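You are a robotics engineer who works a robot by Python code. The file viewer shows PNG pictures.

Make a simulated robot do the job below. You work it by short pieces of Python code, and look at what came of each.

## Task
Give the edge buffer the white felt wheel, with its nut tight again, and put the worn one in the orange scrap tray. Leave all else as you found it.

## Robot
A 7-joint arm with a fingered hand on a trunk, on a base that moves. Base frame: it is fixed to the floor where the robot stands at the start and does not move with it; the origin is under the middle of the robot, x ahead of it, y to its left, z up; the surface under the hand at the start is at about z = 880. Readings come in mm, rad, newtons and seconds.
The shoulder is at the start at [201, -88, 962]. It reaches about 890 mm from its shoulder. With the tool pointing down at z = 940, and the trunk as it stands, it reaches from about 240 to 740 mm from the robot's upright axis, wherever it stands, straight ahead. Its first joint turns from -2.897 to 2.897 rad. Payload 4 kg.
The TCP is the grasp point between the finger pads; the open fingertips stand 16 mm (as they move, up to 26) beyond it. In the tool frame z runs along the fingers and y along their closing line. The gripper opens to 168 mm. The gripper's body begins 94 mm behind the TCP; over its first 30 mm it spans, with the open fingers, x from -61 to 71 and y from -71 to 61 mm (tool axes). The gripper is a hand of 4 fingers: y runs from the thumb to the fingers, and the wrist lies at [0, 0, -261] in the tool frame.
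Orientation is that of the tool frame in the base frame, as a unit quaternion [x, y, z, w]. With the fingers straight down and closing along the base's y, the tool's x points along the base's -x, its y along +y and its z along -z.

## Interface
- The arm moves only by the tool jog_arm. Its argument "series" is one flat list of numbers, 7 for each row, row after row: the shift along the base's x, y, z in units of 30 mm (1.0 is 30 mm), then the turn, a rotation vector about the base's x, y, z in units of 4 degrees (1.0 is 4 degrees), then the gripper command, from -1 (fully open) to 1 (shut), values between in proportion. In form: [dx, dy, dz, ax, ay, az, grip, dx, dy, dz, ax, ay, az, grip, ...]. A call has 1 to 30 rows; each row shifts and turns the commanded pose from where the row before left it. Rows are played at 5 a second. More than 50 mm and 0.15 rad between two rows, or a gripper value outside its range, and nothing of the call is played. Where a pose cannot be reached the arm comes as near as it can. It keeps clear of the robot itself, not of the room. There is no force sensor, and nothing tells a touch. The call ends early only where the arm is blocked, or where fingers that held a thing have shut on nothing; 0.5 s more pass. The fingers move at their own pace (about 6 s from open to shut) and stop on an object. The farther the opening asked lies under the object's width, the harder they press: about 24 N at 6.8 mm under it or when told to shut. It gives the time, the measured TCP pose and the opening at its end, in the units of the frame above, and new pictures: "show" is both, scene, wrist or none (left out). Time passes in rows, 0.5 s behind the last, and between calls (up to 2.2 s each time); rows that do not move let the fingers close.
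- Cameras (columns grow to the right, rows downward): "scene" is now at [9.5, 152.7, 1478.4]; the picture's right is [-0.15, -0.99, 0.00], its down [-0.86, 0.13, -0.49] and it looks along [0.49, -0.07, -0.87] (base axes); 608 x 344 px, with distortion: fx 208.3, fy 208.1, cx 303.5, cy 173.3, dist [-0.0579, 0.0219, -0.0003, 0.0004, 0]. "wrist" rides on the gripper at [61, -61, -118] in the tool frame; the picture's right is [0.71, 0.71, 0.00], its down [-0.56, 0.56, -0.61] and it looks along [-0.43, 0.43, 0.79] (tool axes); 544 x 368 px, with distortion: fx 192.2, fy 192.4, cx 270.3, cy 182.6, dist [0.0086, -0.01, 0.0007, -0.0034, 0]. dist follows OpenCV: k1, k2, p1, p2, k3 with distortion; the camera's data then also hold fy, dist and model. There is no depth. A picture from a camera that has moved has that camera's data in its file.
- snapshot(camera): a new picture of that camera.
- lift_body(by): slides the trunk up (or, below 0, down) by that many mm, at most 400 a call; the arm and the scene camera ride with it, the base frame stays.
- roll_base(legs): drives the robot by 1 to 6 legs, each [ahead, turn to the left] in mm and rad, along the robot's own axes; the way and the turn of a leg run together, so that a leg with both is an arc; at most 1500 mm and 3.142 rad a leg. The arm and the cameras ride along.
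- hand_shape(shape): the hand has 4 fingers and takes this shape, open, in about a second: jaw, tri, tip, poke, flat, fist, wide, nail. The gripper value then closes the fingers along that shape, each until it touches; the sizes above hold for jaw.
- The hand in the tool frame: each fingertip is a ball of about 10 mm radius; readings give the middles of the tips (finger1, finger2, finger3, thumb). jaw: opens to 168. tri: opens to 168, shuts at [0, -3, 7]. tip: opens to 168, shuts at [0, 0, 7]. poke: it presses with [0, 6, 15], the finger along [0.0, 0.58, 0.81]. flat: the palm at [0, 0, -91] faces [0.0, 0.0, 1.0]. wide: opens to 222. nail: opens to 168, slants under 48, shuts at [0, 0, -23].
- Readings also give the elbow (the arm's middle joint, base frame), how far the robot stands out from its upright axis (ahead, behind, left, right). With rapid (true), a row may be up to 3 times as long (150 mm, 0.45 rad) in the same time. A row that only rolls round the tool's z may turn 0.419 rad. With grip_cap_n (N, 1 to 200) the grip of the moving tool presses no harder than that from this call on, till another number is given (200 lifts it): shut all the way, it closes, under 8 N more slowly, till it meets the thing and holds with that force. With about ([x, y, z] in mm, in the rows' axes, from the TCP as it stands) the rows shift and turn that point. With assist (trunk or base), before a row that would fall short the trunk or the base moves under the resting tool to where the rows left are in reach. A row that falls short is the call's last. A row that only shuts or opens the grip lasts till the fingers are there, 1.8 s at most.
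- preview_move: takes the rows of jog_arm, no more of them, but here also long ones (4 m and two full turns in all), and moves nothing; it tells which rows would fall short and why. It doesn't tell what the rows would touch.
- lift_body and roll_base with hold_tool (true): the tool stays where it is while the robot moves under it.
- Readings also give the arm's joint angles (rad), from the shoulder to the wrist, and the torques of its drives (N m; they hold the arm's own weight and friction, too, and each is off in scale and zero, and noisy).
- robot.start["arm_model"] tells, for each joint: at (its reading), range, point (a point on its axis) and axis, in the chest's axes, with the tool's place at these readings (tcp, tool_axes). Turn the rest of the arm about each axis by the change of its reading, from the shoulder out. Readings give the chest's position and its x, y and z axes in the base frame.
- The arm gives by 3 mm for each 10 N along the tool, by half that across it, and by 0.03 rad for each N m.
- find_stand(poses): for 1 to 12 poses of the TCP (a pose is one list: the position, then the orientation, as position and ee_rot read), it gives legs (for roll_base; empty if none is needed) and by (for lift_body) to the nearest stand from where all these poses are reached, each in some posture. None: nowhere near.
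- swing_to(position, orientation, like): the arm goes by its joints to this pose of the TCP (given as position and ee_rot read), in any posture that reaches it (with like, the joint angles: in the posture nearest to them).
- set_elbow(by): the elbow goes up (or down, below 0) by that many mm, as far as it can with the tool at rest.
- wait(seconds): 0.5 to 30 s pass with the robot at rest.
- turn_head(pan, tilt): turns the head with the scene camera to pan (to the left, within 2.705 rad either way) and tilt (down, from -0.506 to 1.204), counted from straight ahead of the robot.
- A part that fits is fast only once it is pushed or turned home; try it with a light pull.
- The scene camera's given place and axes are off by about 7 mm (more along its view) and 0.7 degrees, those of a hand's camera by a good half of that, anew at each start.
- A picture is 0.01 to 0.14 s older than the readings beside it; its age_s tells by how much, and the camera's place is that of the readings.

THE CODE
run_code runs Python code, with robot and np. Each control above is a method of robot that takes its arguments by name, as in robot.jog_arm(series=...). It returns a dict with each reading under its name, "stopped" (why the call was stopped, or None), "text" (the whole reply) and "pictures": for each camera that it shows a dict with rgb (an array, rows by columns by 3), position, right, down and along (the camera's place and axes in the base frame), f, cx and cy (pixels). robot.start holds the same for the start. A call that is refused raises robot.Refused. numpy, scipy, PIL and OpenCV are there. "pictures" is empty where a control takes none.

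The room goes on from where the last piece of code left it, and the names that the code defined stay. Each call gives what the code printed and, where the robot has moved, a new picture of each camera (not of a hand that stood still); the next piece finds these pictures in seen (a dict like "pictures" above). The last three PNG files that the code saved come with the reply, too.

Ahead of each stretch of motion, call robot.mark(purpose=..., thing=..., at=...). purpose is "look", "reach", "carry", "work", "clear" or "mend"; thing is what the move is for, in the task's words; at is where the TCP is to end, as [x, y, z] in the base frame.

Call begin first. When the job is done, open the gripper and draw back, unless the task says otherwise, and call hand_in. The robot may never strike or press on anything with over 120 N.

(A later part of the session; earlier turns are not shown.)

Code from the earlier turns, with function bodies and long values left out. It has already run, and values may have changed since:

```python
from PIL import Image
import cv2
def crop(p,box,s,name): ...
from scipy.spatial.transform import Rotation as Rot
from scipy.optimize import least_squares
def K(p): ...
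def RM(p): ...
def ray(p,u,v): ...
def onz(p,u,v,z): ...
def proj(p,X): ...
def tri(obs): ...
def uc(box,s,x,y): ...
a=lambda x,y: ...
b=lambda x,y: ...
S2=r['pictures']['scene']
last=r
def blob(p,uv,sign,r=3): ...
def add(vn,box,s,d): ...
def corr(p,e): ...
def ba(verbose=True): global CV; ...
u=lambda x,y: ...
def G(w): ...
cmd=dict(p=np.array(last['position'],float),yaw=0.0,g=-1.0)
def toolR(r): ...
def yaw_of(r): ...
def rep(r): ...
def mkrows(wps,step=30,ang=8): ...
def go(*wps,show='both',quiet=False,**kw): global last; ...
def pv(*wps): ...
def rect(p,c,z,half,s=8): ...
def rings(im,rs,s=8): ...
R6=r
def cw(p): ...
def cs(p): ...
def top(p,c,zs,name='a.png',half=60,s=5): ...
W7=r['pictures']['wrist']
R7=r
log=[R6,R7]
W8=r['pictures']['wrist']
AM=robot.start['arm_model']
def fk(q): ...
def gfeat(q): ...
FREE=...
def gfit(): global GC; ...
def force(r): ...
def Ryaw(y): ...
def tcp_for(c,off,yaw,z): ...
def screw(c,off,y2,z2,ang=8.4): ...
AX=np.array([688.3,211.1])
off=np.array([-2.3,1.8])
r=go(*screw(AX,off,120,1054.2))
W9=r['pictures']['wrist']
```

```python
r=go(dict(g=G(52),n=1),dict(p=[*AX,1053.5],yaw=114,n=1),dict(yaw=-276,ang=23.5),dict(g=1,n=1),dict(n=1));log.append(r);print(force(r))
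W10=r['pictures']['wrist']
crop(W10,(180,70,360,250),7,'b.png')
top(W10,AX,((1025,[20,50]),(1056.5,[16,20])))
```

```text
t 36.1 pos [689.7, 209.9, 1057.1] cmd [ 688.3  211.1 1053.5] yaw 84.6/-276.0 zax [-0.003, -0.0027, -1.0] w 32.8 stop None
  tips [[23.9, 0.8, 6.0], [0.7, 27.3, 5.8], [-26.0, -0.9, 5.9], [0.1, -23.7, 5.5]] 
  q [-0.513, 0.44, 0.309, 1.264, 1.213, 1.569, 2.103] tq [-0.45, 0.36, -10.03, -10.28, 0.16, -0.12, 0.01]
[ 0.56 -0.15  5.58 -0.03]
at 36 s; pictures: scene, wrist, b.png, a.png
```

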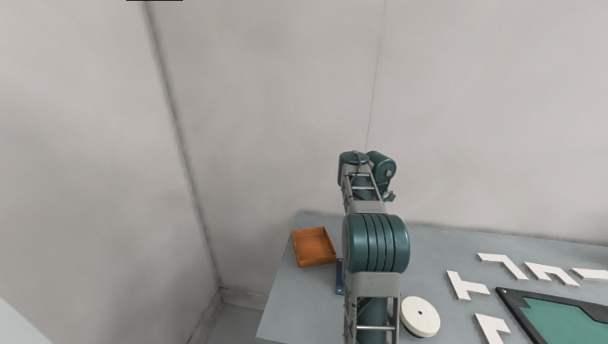

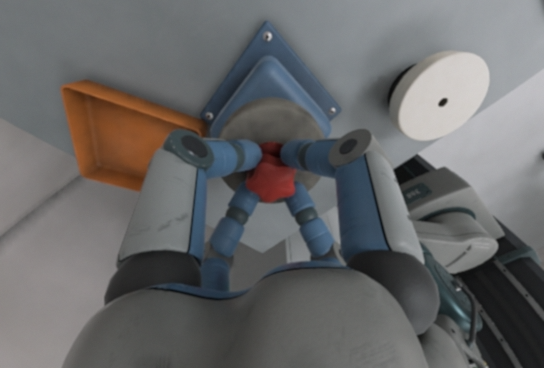

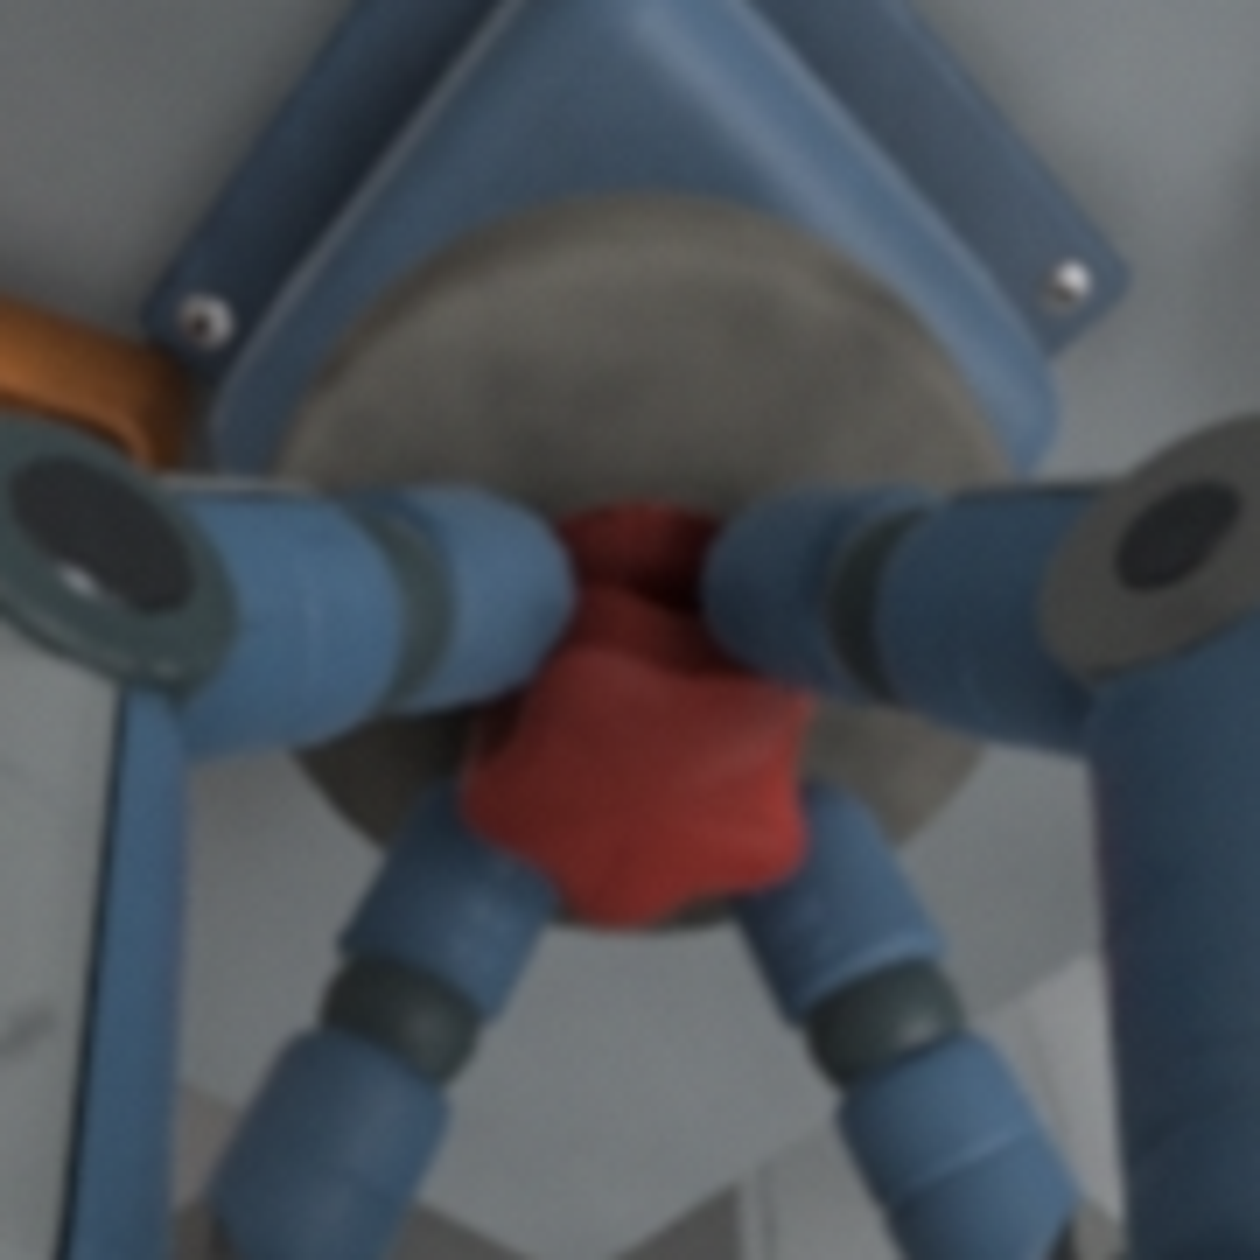

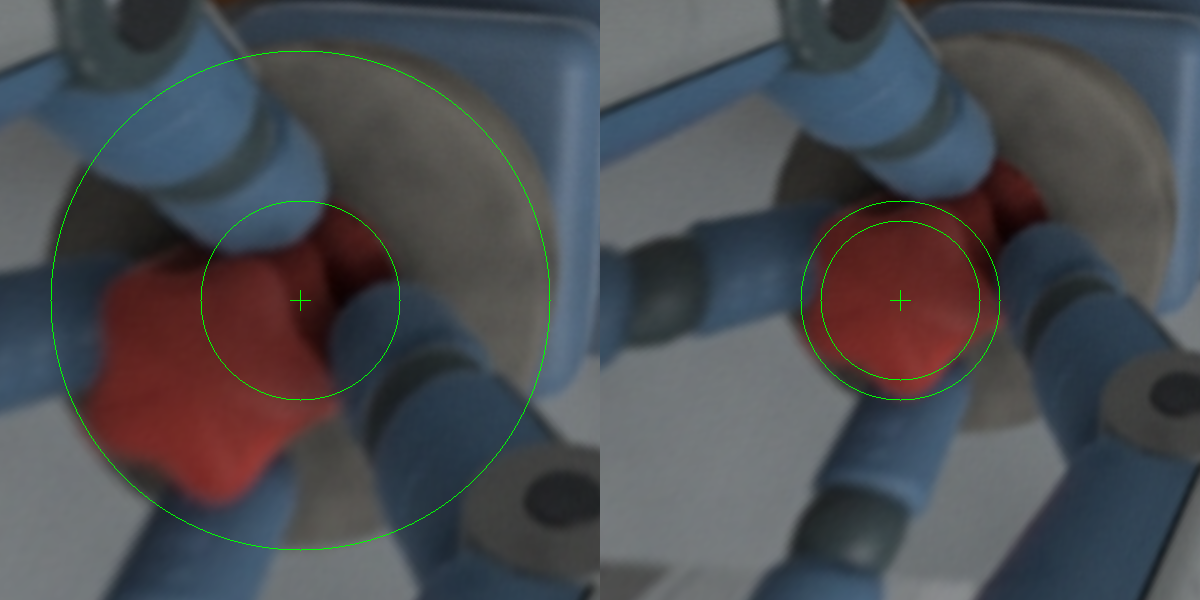

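```python
cmd['p']=np.array([689.6,210.3,1056.5]); AX=np.array([688.1,211.1]); off=np.array([-1.2,1.6])
turned=372
for y2,z2 in ((-176,1059.5),(-76,1060),(24,1060.4),(132,1060.9)):
    y1=cmd['yaw']
    r=go(*screw(AX,off,y2,z2),show='wrist');log.append(r);F=force(r);turned+=y2-y1;print(turned,F)
    if F[2]<5.5 or r['stopped']: break
W11=r['pictures']['wrist']
crop(W11,(180,70,360,250),7,'b.png')
top(W11,AX,((1025,[20,50]),(1058,[16,20])))
```

```text
t 39.0 pos [689.4, 214.0, 1055.7] cmd [ 689.19  212.78 1059.5 ] yaw -175.5/-176.0 zax [0.0, 0.0, -1.0] w 32.5 stop None
  tips [[23.9, 0.8, 6.0], [0.7, 27.3, 5.8], [-25.4, -0.5, 7.5], [0.1, -23.7, 5.5]] 
  q [-0.754, 0.82, 0.307, 1.264, 0.691, 1.571, 0.737] tq [0.98, -0.25, -12.41, -13.54, -0.31, -0.85, -0.02]
472 [ 5.19 -0.41  9.15  0.02]
t 42.0 pos [685.7, 212.0, 1056.7] cmd [ 686.26  211.88 1060.  ] yaw -75.6/-76.0 zax [-0.0056, -0.0007, -1.0] w 32.7 stop None
  tips [[23.9, 0.8, 6.0], [0.7, 27.3, 5.8], [-25.4, -0.5, 7.5], [0.1, -23.7, 5.5]] 
  q [-0.831, 1.075, 0.288, 1.286, -0.161, 1.573, -0.333] tq [-0.7, -0.95, -12.85, -13.77, -0.38, -0.65, -0.03]
572.0 [3.22 1.91 9.33 0.05]
t 44.9 pos [688.4, 210.4, 1057.6] cmd [ 687.65  209.15 1060.4 ] yaw 24.2/24.0 zax [0.0024, -0.0015, -1.0] w 32.2 stop None
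  tips [[23.9, 0.8, 6.0], [0.7, 27.3, 5.8], [-25.4, -0.5, 7.5], [0.1, -23.7, 5.5]] 
  q [-0.646, 0.988, 0.305, 1.26, -1.005, 1.573, -1.328] tq [-0.15, -0.45, -11.37, -10.31, -0.04, -0.04, 0.0]
672.0 [-0.    0.59  6.78  0.  ]
t 48.1 pos [690.5, 212.2, 1058.4] cmd [ 690.09  211.28 1060.9 ] yaw 132.4/132.0 zax [0.0037, -0.0016, -1.0] w 31.6 stop None
  tips [[23.9, 0.8, 6.0], [0.7, 27.3, 5.8], [-24.7, 0.3, 6.3], [0.1, -23.7, 5.5]] 
  q [-0.339, 0.599, 0.297, 1.271, -1.396, 1.573, -2.74] tq [0.72, -0.04, -10.8, -11.02, -0.09, 0.18, -0.11]
780.0 [ 1.89 -1.28  9.71  0.13]
at 48 s; pictures: scene, wrist, b.png, a.png
```

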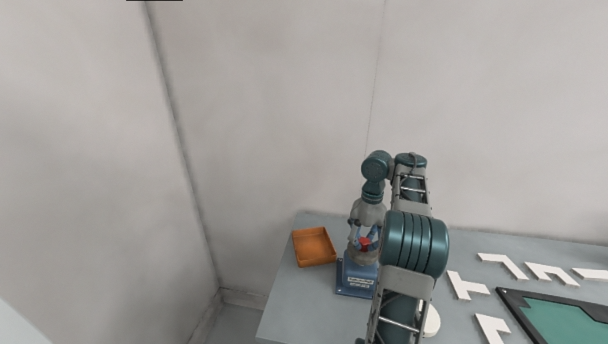

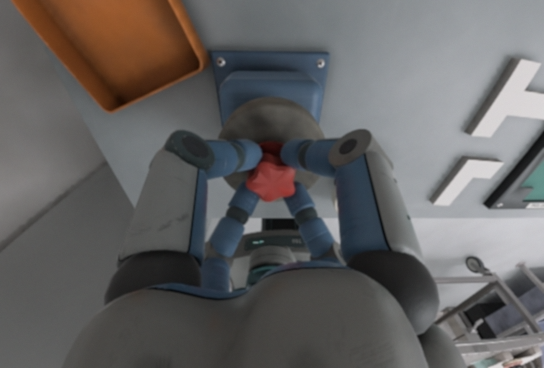

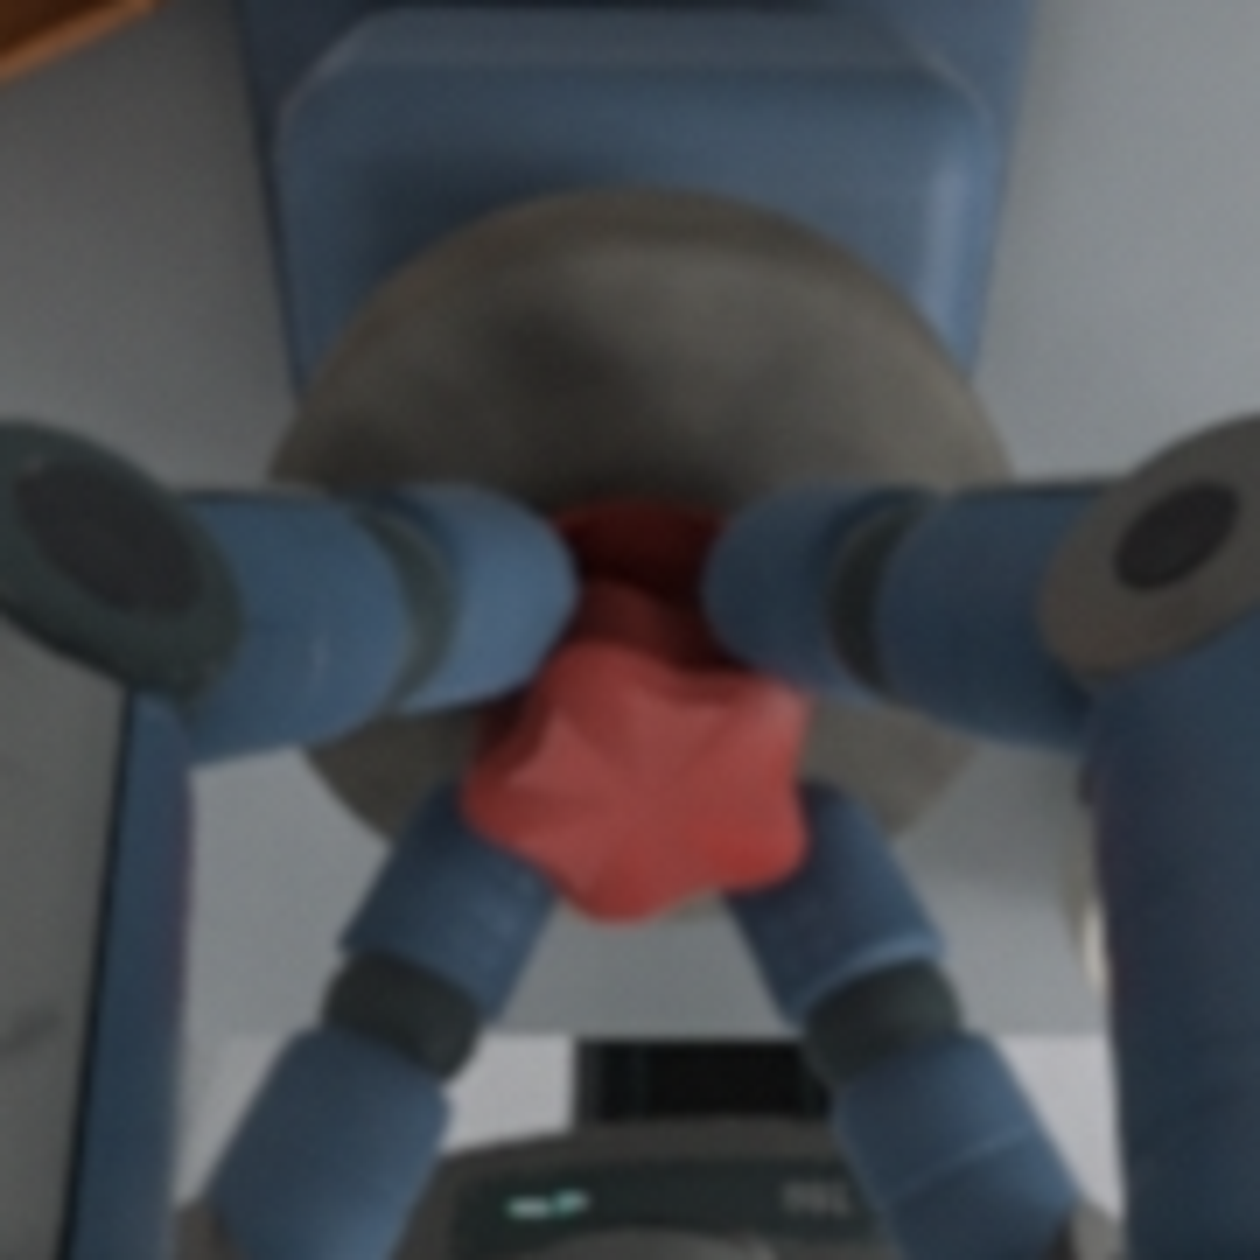

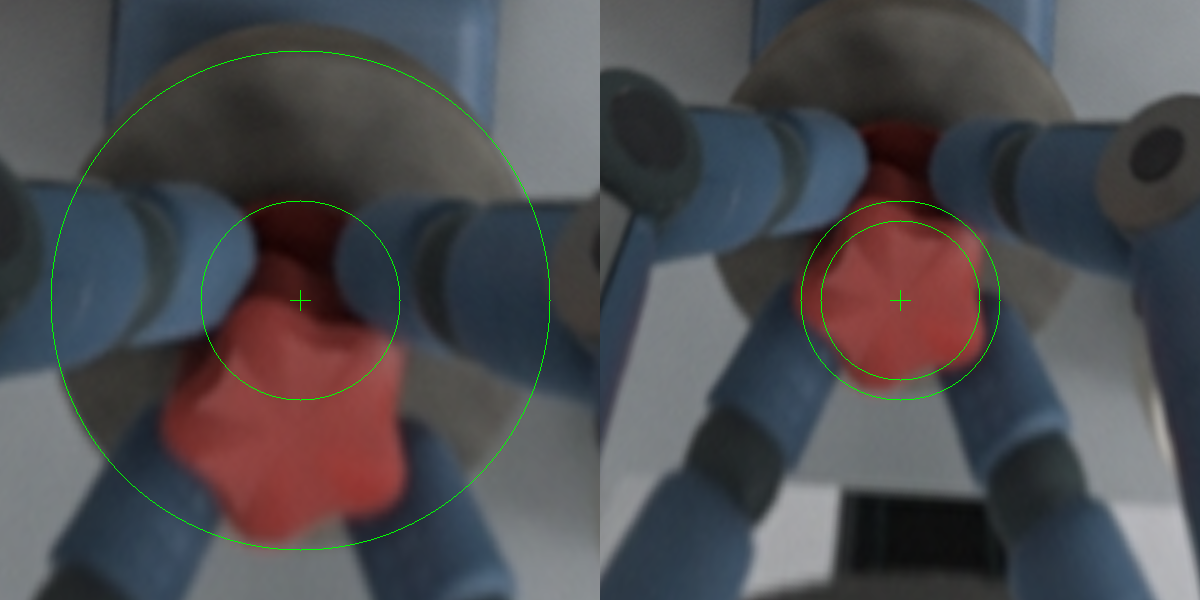

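```python
r=go(dict(p=cmd['p']+[0,0,4],n=2),show='wrist');log.append(r);print(force(r))
W12=r['pictures']['wrist']
crop(W12,(180,70,360,250),7,'b.png')
```

```text
t 48.9 pos [690.7, 212.2, 1058.9] cmd [ 690.09  211.28 1064.9 ] yaw 132.2/132.0 zax [-0.0016, -0.0037, -1.0] w 31.6 stop None
  tips [[23.9, 0.8, 6.0], [0.7, 27.3, 5.8], [-26.0, 0.5, 6.3], [0.1, -23.7, 5.5]] 
  q [-0.305, 0.55, 0.278, 1.295, -1.34, 1.573, -2.779] tq [-0.51, 0.44, -14.26, -16.94, 0.17, -0.5, -0.01]
[ 7.36 -0.66 23.51  0.06]
at 49 s; pictures: scene, wrist, b.png
```

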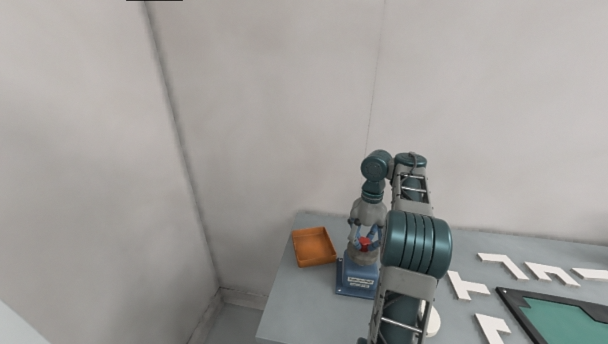

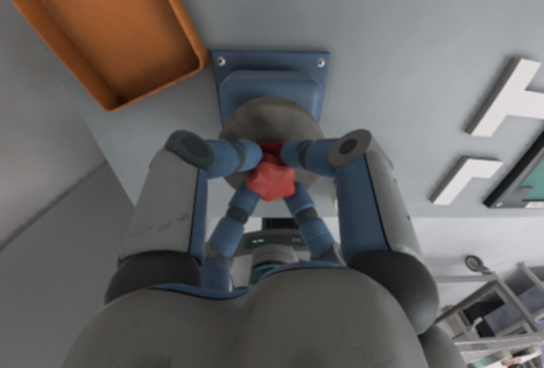

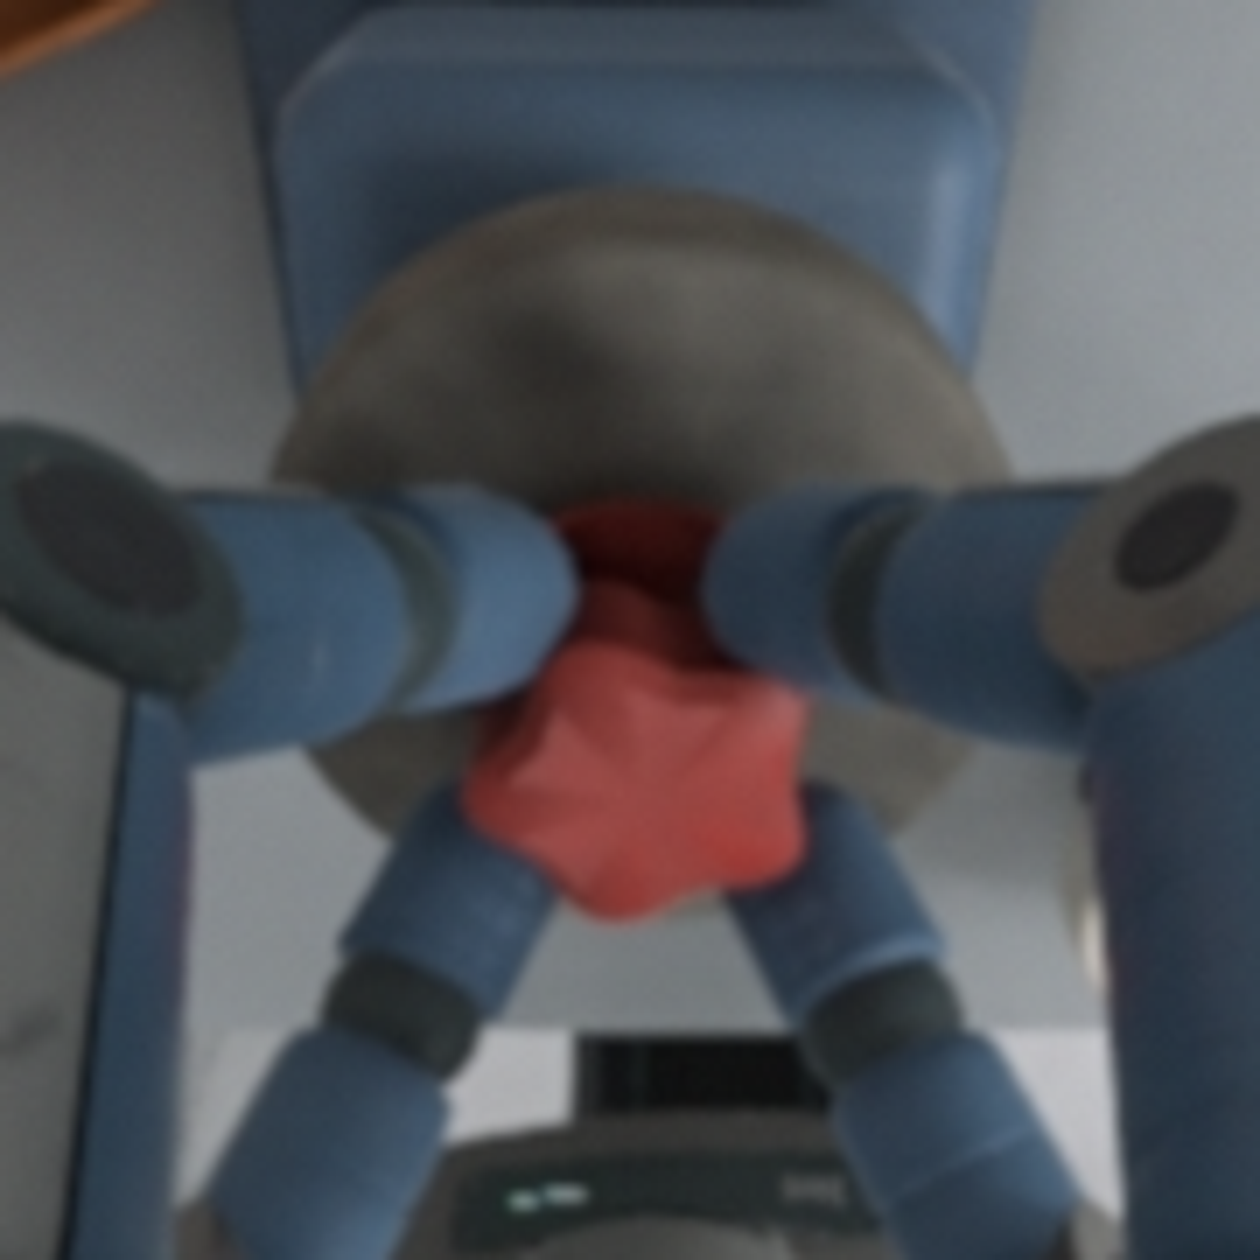

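```python
r=go(dict(p=[*(AX+[1,0]),1056.5],g=G(52),n=1),dict(n=1),dict(p=[*AX,1056.5],yaw=126,n=1),dict(yaw=-276,ang=23.7),dict(g=1,n=1),dict(n=1),show='wrist');log.append(r);print(force(r))
def foff(r):
    t=np.array(r['fingertips']);return np.array([(t[0,0]+t[2,0])/2,(t[1,1]+t[3,1])/2])
off=foff(r);print(off,(np.array(r['position'])+toolR(r)@np.r_[off,7]))
zg=r['position'][2]
for y2 in (-176,-76,24,132):
    y1=cmd['yaw']; rise=(y2+276)/360*1.5
    r=go(*screw(AX,off,y2,1056.5+4+rise),show='wrist');log.append(r);F=force(r);turned+=y2-y1;print(turned,F,'extra rise',r['position'][2]-zg-rise)
    if r['position'][2]>cmd['p'][2]-1.2 or r['stopped']: break
W13=r['pictures']['wrist']
crop(W13,(180,70,360,250),7,'b.png')
top(W13,AX,((1025,[20,50]),(1060,[16,20])))
```

```text
t 54.7 pos [687.0, 211.1, 1053.1] cmd [ 688.1  211.1 1056.5] yaw 83.8/-276.0 zax [-0.0015, -0.0013, -1.0] w 33.9 stop None
  tips [[25.2, -0.2, 6.0], [0.1, 25.1, 5.6], [-24.7, -0.3, 6.9], [0.0, -26.1, 6.8]] 
  q [-0.559, 0.499, 0.326, 1.248, 1.229, 1.571, 2.079] tq [-0.68, 0.31, -10.21, -10.22, 0.06, -0.2, -0.08]
[ 0.77 -0.23  5.55  0.06]
[ 0.25 -0.5 ] [ 687.46  210.79 1046.1 ]
t 57.5 pos [687.4, 211.3, 1053.9] cmd [ 687.89  210.58 1060.92] yaw -175.8/-176.0 zax [-0.0078, -0.0063, -0.9999] w 33.9 stop None
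  tips [[25.2, -0.2, 6.0], [0.1, 25.1, 5.6], [-24.7, -0.3, 6.9], [0.0, -25.4, 6.2]] 
  q [-0.738, 0.806, 0.286, 1.297, 0.653, 1.56, 0.778] tq [0.0, -0.39, -15.27, -17.69, -0.38, -0.72, -0.02]
880.0 [ 6.09  0.9  19.3   0.01] extra rise 0.3833333333335152
t 60.3 pos [690.2, 212.5, 1055.0] cmd [ 688.65  210.98 1061.33] yaw -76.0/-76.0 zax [-0.0035, 0.0053, -1.0] w 33.9 stop None
  tips [[25.2, -0.2, 6.0], [0.1, 25.1, 5.6], [-24.7, -0.3, 6.9], [0.0, -25.4, 6.2]] 
  q [-0.784, 1.056, 0.276, 1.309, -0.342, 1.559, -0.169] tq [-0.49, -0.67, -16.9, -20.29, -0.22, -0.89, -0.06]
980.0 [ 4.81  0.65 24.29  0.08] extra rise 1.0666666666667575
t 63.0 pos [690.1, 212.8, 1055.2] cmd [ 688.13  211.66 1061.75] yaw 24.1/24.0 zax [-0.0082, 0.0003, -1.0] w 33.9 stop None
  tips [[25.2, -0.2, 6.0], [0.1, 25.1, 5.6], [-24.7, -0.3, 6.9], [0.0, -25.4, 6.2]] 
  q [-0.536, 0.853, 0.3, 1.276, -1.162, 1.573, -1.147] tq [-0.92, -0.7, -14.66, -15.49, 0.13, -0.78, -0.09]
1080.0 [ 5.3   0.66 20.1   0.1 ] extra rise 0.8500000000001364
t 66.0 pos [687.3, 210.9, 1055.0] cmd [ 687.56  210.95 1062.2 ] yaw 132.4/132.0 zax [-0.0045, -0.0002, -1.0] w 33.9 stop None
  tips [[25.2, -0.2, 6.0], [0.1, 25.1, 5.6], [-24.7, -0.3, 6.9], [0.0, -25.4, 6.2]] 
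  q [-0.367, 0.642, 0.295, 1.279, -1.381, 1.571, -2.772] tq [-0.27, 0.1, -14.99, -16.87, 0.42, -0.87, -0.06]
1188.0 [10.07 -0.56 24.14  0.09] extra rise 0.200000000000091
at 66 s; pictures: scene, wrist, b.png, a.png
```

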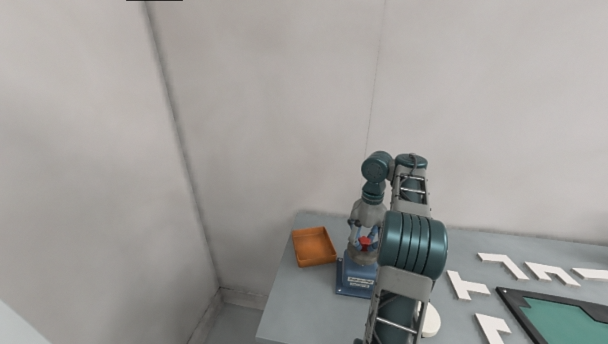

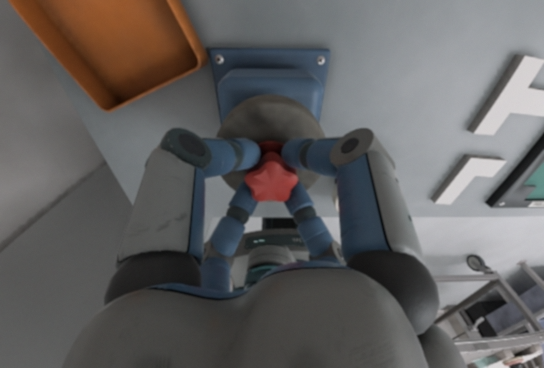

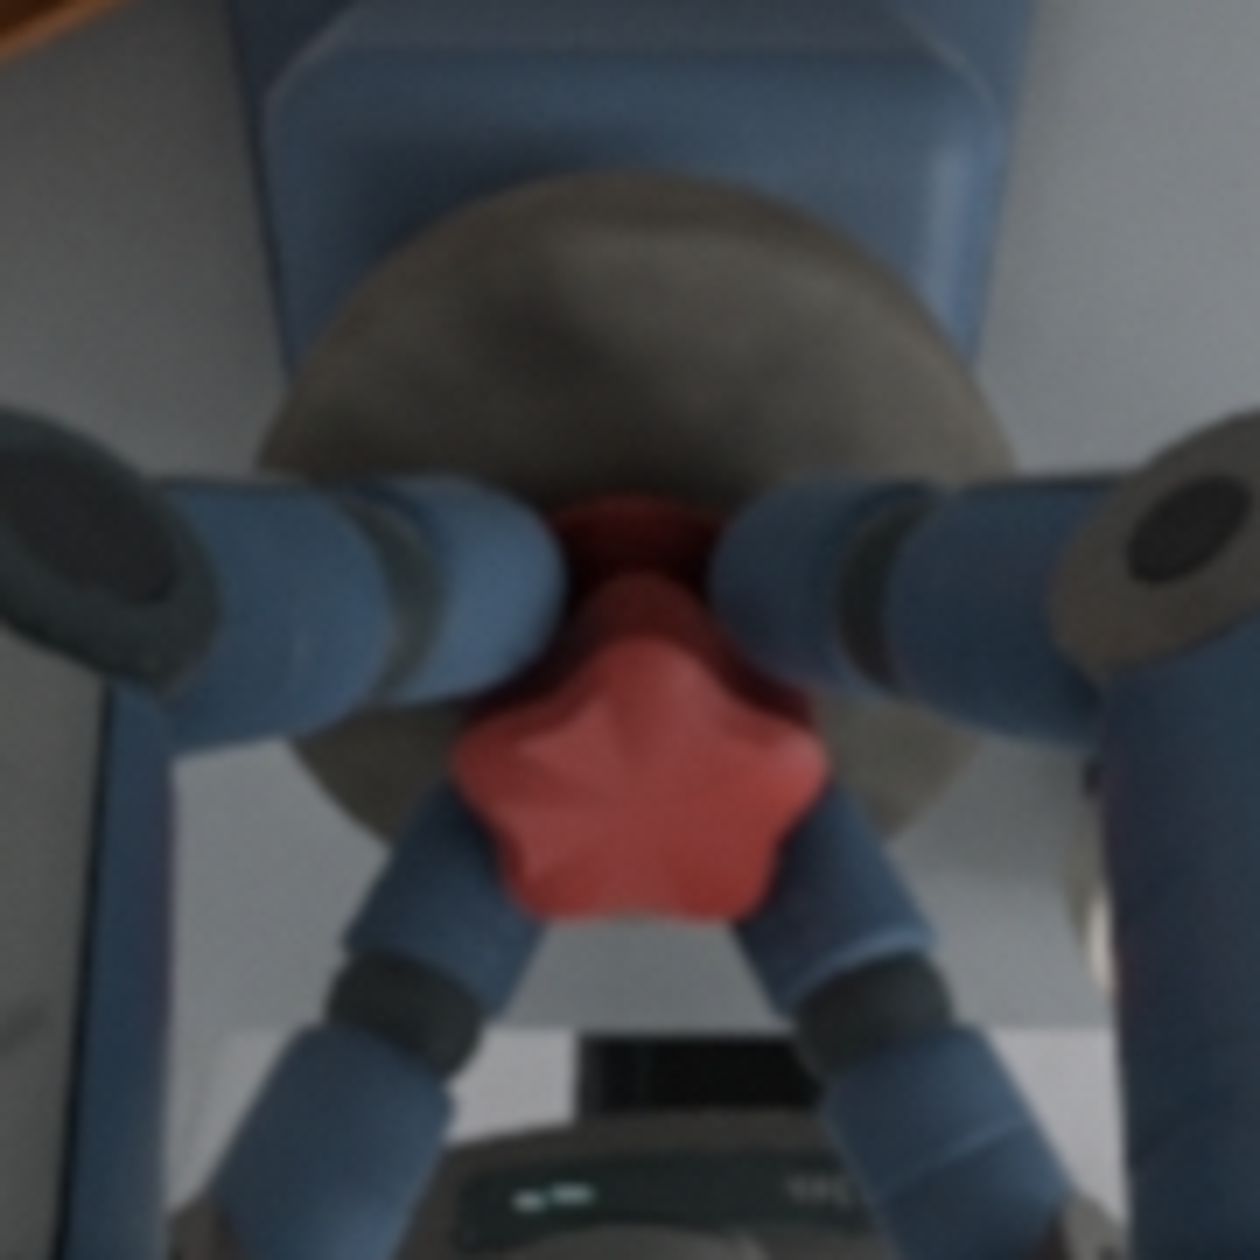

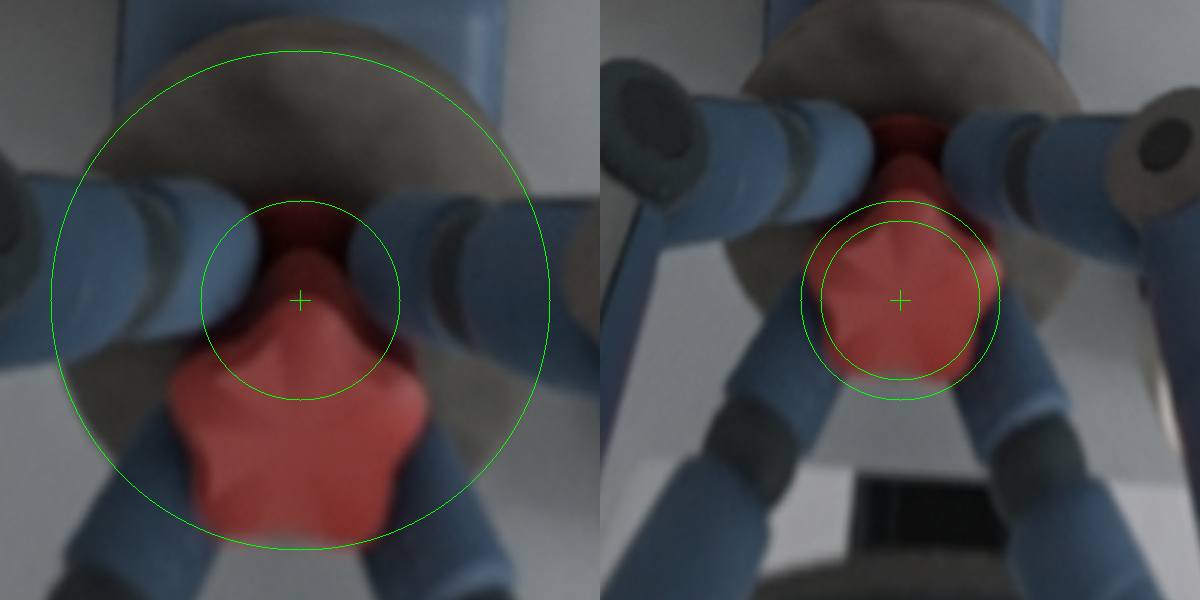

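```python
from scipy import ndimage as ni
def samp(img,uv): return ni.map_coordinates(img,[uv[...,1],uv[...,0]],order=1,mode='nearest')
def redness(p):
    a=p['rgb'].astype(float); return (a[...,0]-a[...,1])/(a[...,0]+a[...,1]+20)
def knobfit(c,z,c0=None):
    # far-side silhouette of the star
    c0=AX if c0 is None else c0
    d=c0-c['position'][:2];a0=np.arctan2(d[1],d[0]);an=a0+np.radians(np.arange(-95,96,4));rs=np.arange(10,28,.1);img=redness(c);P=[]
    for a_ in an:
        X=np.c_[c0[0]+rs*np.cos(a_),c0[1]+rs*np.sin(a_),np.full(len(rs),z)];v=samp(img,proj(c,X));g=ni.gaussian_filter1d(v,5,order=1);P.append(X[g.argmin(),:2])
    P=np.array(P);best=None
    for ph in (0,1.5,3,4.5):
        def f(x):
            q=P-x[:2];return np.hypot(*q.T)-(17.8+2*np.cos(5*np.arctan2(q[:,1],q[:,0])-x[2]))
        s=least_squares(f,[*c0,ph],loss='soft_l1',f_scale=.3)
        if best is None or s.cost<best.cost: best=s
    return best.x[:2],np.degrees(best.x[2]/5)%72,np.median(abs(best.fun))
def wheelfit(c,z=1000,R=50):
    a=c['rgb'].astype(float);img=(a[...,0]-a[...,2])/(a[...,0]+a[...,2]+20)
    d=c['position'][:2]-AX;a0=np.arctan2(d[1],d[0]);an=a0+np.radians(np.arange(-50,51,3));rs=np.arange(43,58,.1);P=[]
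    for a_ in an:
        X=np.c_[AX[0]+rs*np.cos(a_),AX[1]+rs*np.sin(a_),np.full(len(rs),z)];v=samp(img,proj(c,X));g=ni.gaussian_filter1d(v,6,order=1);P.append(X[g.argmin(),:2])
    P=np.array(P);s=least_squares(lambda x:np.hypot(*(P-x).T)-R,AX,loss='soft_l1',f_scale=.3);return s.x
for x in log:
    c=cw(x['pictures']['wrist']);k,ph,e=knobfit(c,1055);w=wheelfit(c);d=AX-c['position'][:2];L=np.linalg.norm(d);d/=L
    print(x['t'],'knob',k,'ph %.1f'%ph,'wheel',w,'rise %.1f'%((k-w)@d*(c['position'][2]-1055)/L),'err %.2f'%e)
Image.fromarray(np.hstack([cv2.resize(p['rgb'][225:275,340:385],None,fx=10,fy=10,interpolation=cv2.INTER_CUBIC) for p in (S2,log[3]['pictures']['scene'],seen['scene'])])).save('a.png')
print(last['text'])
```

```text
18.4 knob [688.31 211.15] ph 32.8 wheel [688.94 212.18] rise 0.1 err 0.56
21.1 knob [689.13 211.09] ph 38.9 wheel [689.41 211.81] rise 0.9 err 0.73
24.6 knob [690.02 210.55] ph 17.4 wheel [688.95 210.92] rise 1.4 err 0.67
29.5 knob [686.49 211.64] ph 43.1 wheel [688.67 212.68] rise 2.3 err 0.77
36.1 knob [687.01 213.26] ph 43.0 wheel [688.78 212.33] rise 2.4 err 0.45
39.0 knob [688.24 210.64] ph 2.8 wheel [689.43 211.58] rise 1.9 err 0.64
42.0 knob [689.23 210.03] ph 31.7 wheel [689.   211.59] rise 1.3 err 0.87
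44.9 knob [688.98 213.55] ph 56.0 wheel [688.28 211.49] rise 2.9 err 0.36
48.1 knob [685.57 211.71] ph 17.7 wheel [687.74 212.73] rise 2.8 err 1.02
48.9 knob [686.69 211.1 ] ph 20.7 wheel [689.4  211.36] rise 3.5 err 0.84
54.7 knob [686.  213.5] ph 19.5 wheel [688.63 211.18] rise 4.5 err 0.77
57.5 knob [684.66 206.42] ph 46.8 wheel [688.37 210.87] rise 7.5 err 1.40
60.3 knob [691.16 209.06] ph 4.9 wheel [688.79 211.89] rise 4.7 err 1.31
63.0 knob [689.75 214.93] ph 32.3 wheel [688.45 210.89] rise 5.6 err 0.76
66.0 knob [684.38 210.97] ph 68.5 wheel [689.12 211.47] rise 6.1 err 1.74
t: 66.0
position: [687.3, 210.9, 1055.0]
ee_rot: [0.915, -0.404, -0.002, 0.001]
grip_width: 33.9
shape: jaw
fingertips: [[25.2, -0.2, 6.0], [0.1, 25.1, 5.6], [-24.7, -0.3, 6.9], [0.0, -25.4, 6.2]]
joint angles: [-0.367, 0.642, 0.295, 1.279, -1.381, 1.571, -2.772]
joint torques: [-0.27, 0.1, -14.99, -16.87, 0.42, -0.87, -0.06]
elbow: [448.1, 202.2, 1280.8]
joints allow a turn about the tool's z of: [6.283, -0.349]
trunk travel left (down, up): [-526.0, 64.0]
robot x, y, heading: [130.5, 170.6, 0.0]
stands out: [675.0, 257.0, 267.0, 267.0]
chest position: [130.4, 172.8, 1041.2]
chest axes: [[1.0, 0.0027, -0.0008], [-0.0027, 1.0, 0.0], [0.0008, 0.0001, 1.0]]
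head pan, tilt: [0.099, 0.449]
at 66 s; pictures: a.png
```

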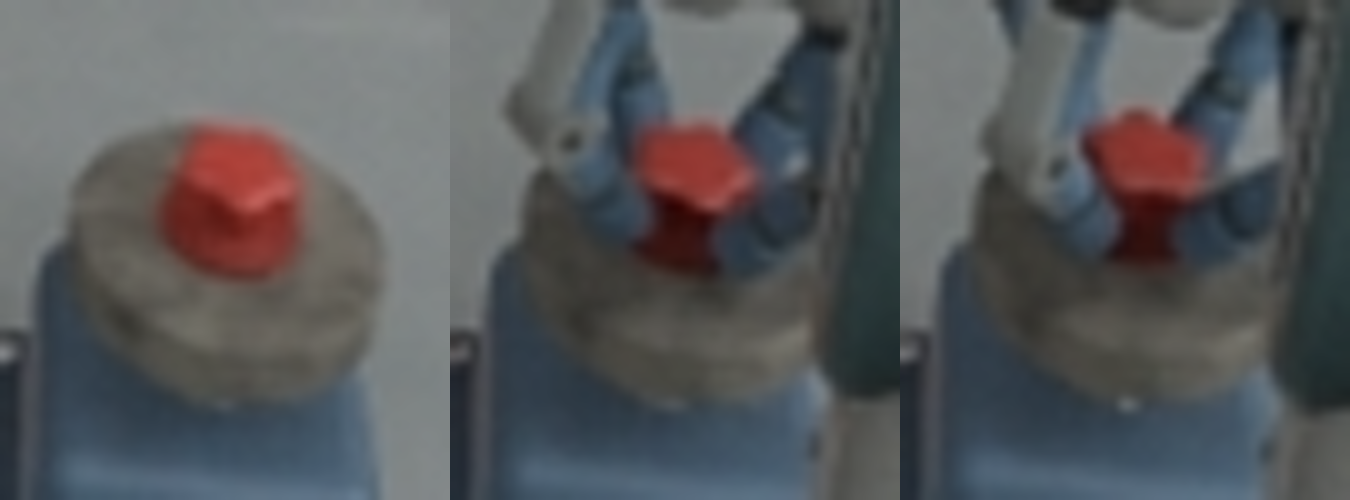

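```python
cmd['p']=cmd['p']+[.5,.8,-3]; AX=np.array([688.6,211.7])
def fkpos(r): return fk(r['joint angles'])[2]+[130,171.5,1042]
def unstroke():
    global turned
    zg=1051+turned/360*1.5
    r=go(dict(p=[*AX,zg],g=G(52),n=1),dict(n=1),dict(yaw=-276,ang=23.7),dict(g=1,n=1),dict(n=1),show='wrist',quiet=True);log.append(r)
    print('grip',r['position'],cmd['p'],fkpos(r),foff(r),r['grip_width'],force(r))
    if r['stopped']: return True
    off=foff(r)
    for y2 in (-140,-4,132):
        y1=cmd['yaw']; rise=(y2+276)/360*1.5; z=zg+3.5+rise
        if np.linalg.norm(off)<1.3: r=go(dict(p=[*AX,z],yaw=y1+8,n=1),dict(yaw=y2,ang=19),show='wrist',quiet=True)
        else: r=go(*screw(AX,off,y2,z),show='wrist',quiet=True)
        log.append(r);F=force(r);turned+=y2-y1;print(turned,r['position'],cmd['p'],fkpos(r),F)
        if F[2]<7.5 or r['stopped']: return True
    return False
print(unstroke())
W14=last['pictures']['wrist']
crop(W14,(180,70,360,250),7,'b.png')
```

```text
grip [688.0, 212.7, 1053.2] [ 688.6   211.7  1055.95] [ 688.29  210.38 1055.18] [ 0.6 -1.3] 35.7 [3.27 0.56 5.4  0.03]
1324.0 [689.1, 210.4, 1055.6] [ 688.98  210.32 1060.02] [ 688.81  209.05 1056.03] [ 4.   -0.21 17.41  0.02]
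1460.0 [688.6, 212.6, 1060.1] [ 689.29  212.95 1060.58] [ 689.6   211.38 1060.17] [ 0.71 -0.39  1.47  0.03]
True
at 80 s; pictures: scene, wrist, b.png
```

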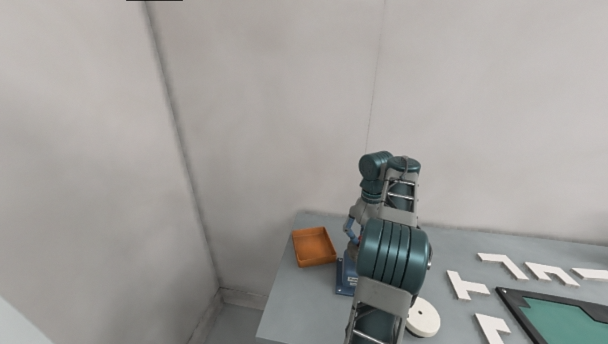

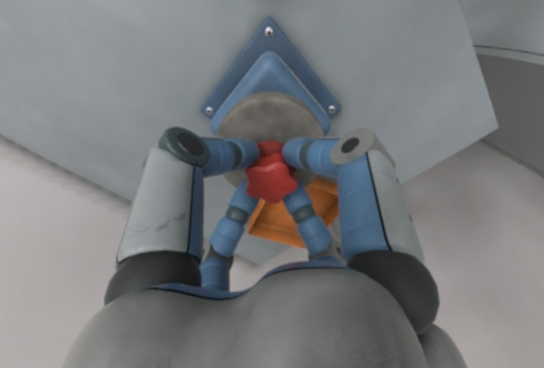

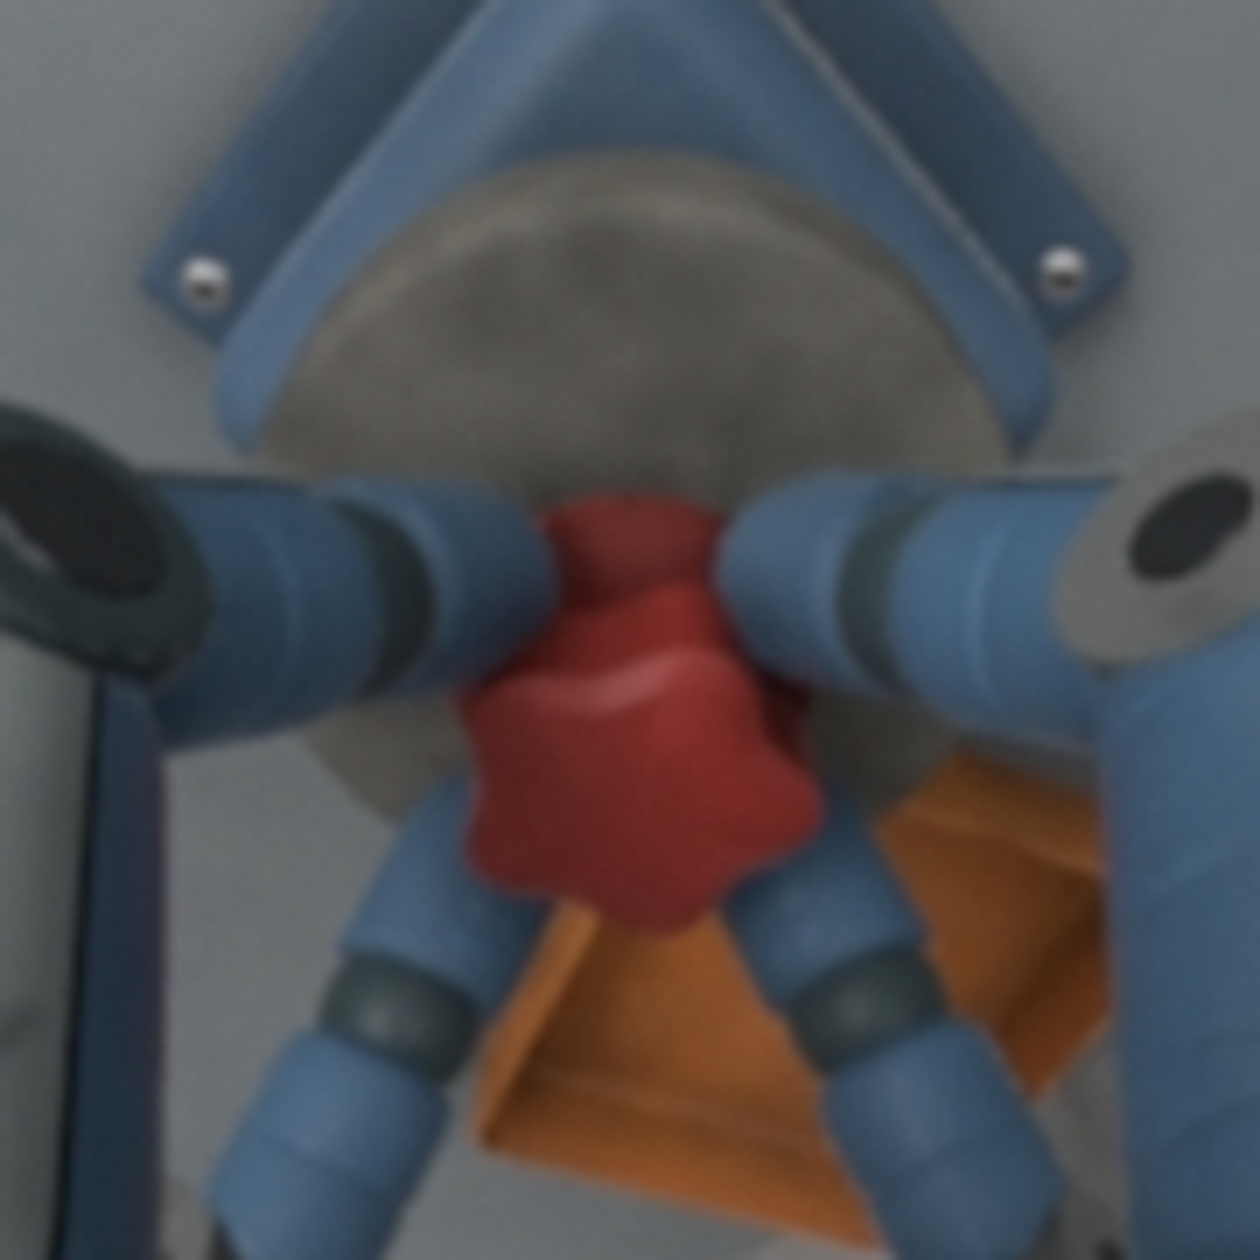

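```python
Rfree=last
robot.mark(purpose='carry',thing='nut',at=[565,300,905])
r=go(dict(p=cmd['p']+[0,0,10],n=2),show='wrist');F=force(r);print(F)
assert F[2]<10
r=go(dict(p=[cmd['p'][0],cmd['p'][1],1095],n=2),dict(p=[660,220,1100],yaw=-20,n=2),dict(p=[615,255,1085],yaw=-50,n=4),show='both');print(force(r))
W15=r['pictures']['wrist'];R15=r
crop(W15,(150,70,400,300),5,'b.png')
```

```text
t 80.7 pos [689.1, 213.2, 1068.4] cmd [ 689.29  212.95 1070.58] yaw -4.5/-4.0 zax [0.0038, -0.0042, -1.0] w 35.7 stop None
  tips [[26.0, 0.2, 6.5], [0.7, 23.1, 5.6], [-25.1, 0.0, 6.1], [-0.2, -25.9, 5.4]] 
  q [-0.503, 0.766, 0.199, 1.365, -0.801, 1.574, -0.955] tq [-0.14, 0.49, -8.68, -9.1, -0.08, -0.11, 0.01]
[ 0.29 -0.16  0.95  0.  ]
t 83.5 pos [614.9, 253.9, 1083.6] cmd [ 615.  255. 1085.] yaw -50.1/-50.0 zax [0.0027, 0.001, -1.0] w 35.7 stop None
  tips [[26.0, 0.2, 6.5], [0.7, 23.1, 5.6], [-25.1, 0.0, 6.1], [-0.2, -25.9, 5.4]] 
  q [-0.618, 0.646, -0.122, 1.691, 0.093, 1.569, -0.813] tq [0.21, 0.03, -5.48, -10.25, -0.14, 0.05, -0.05]
[ 0.08 -0.12  1.05  0.06]
at 83 s; pictures: scene, wrist, b.png
```

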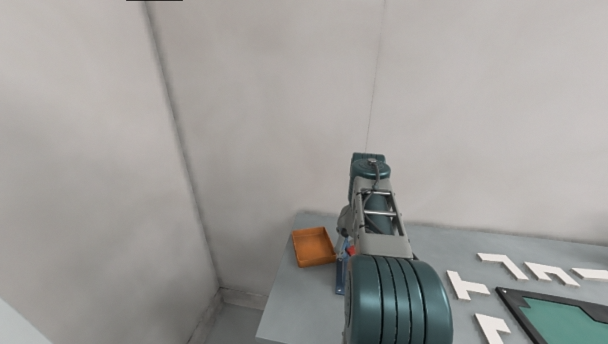

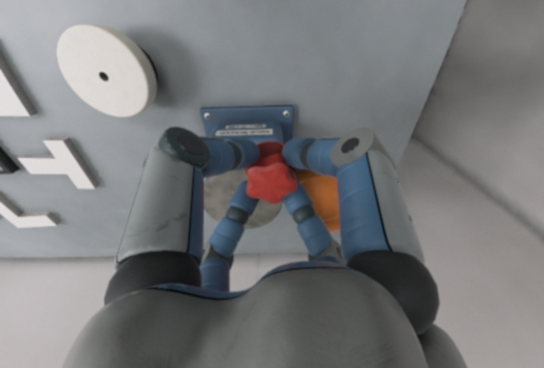

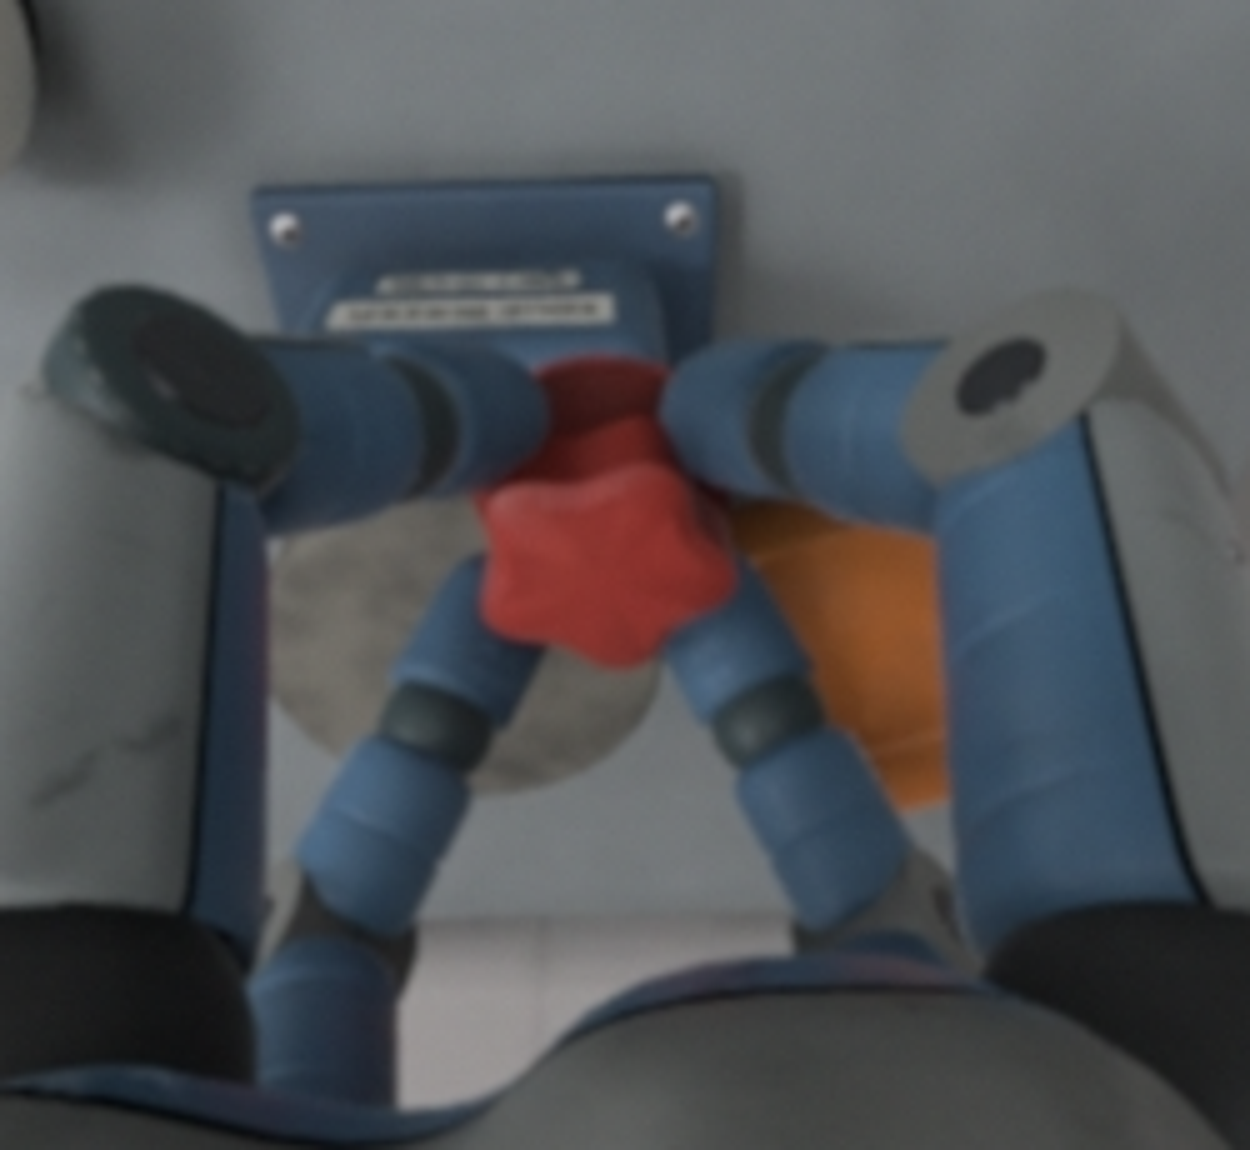

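```python
r=go(dict(p=[572,294,1040],yaw=-72,n=3),dict(p=[565,300,960],yaw=-80,n=3),dict(p=[565,300,918],n=2),dict(p=[565,300,906],n=2),show='wrist');F=force(r);print(F,fkpos(r))
W16=r['pictures']['wrist']
crop(W16,(150,70,400,300),5,'b.png')
```

```text
t 85.9 pos [565.4, 301.5, 904.5] cmd [565. 300. 906.] yaw -80.0/-80.0 zax [-0.0028, -0.0002, -1.0] w 35.7 stop None
  tips [[26.0, 0.2, 6.5], [0.7, 23.1, 5.6], [-25.1, 0.0, 6.1], [-0.2, -25.9, 5.4]] 
  q [-0.866, 0.857, -0.07, 2.279, 0.0, 0.935, -0.164] tq [-0.27, -0.04, -5.78, -8.38, 0.1, -0.05, 0.0]
[-0.09 -0.22  1.45 -0.  ] [565.94 300.42 903.67]
at 86 s; pictures: scene, wrist, b.png
```

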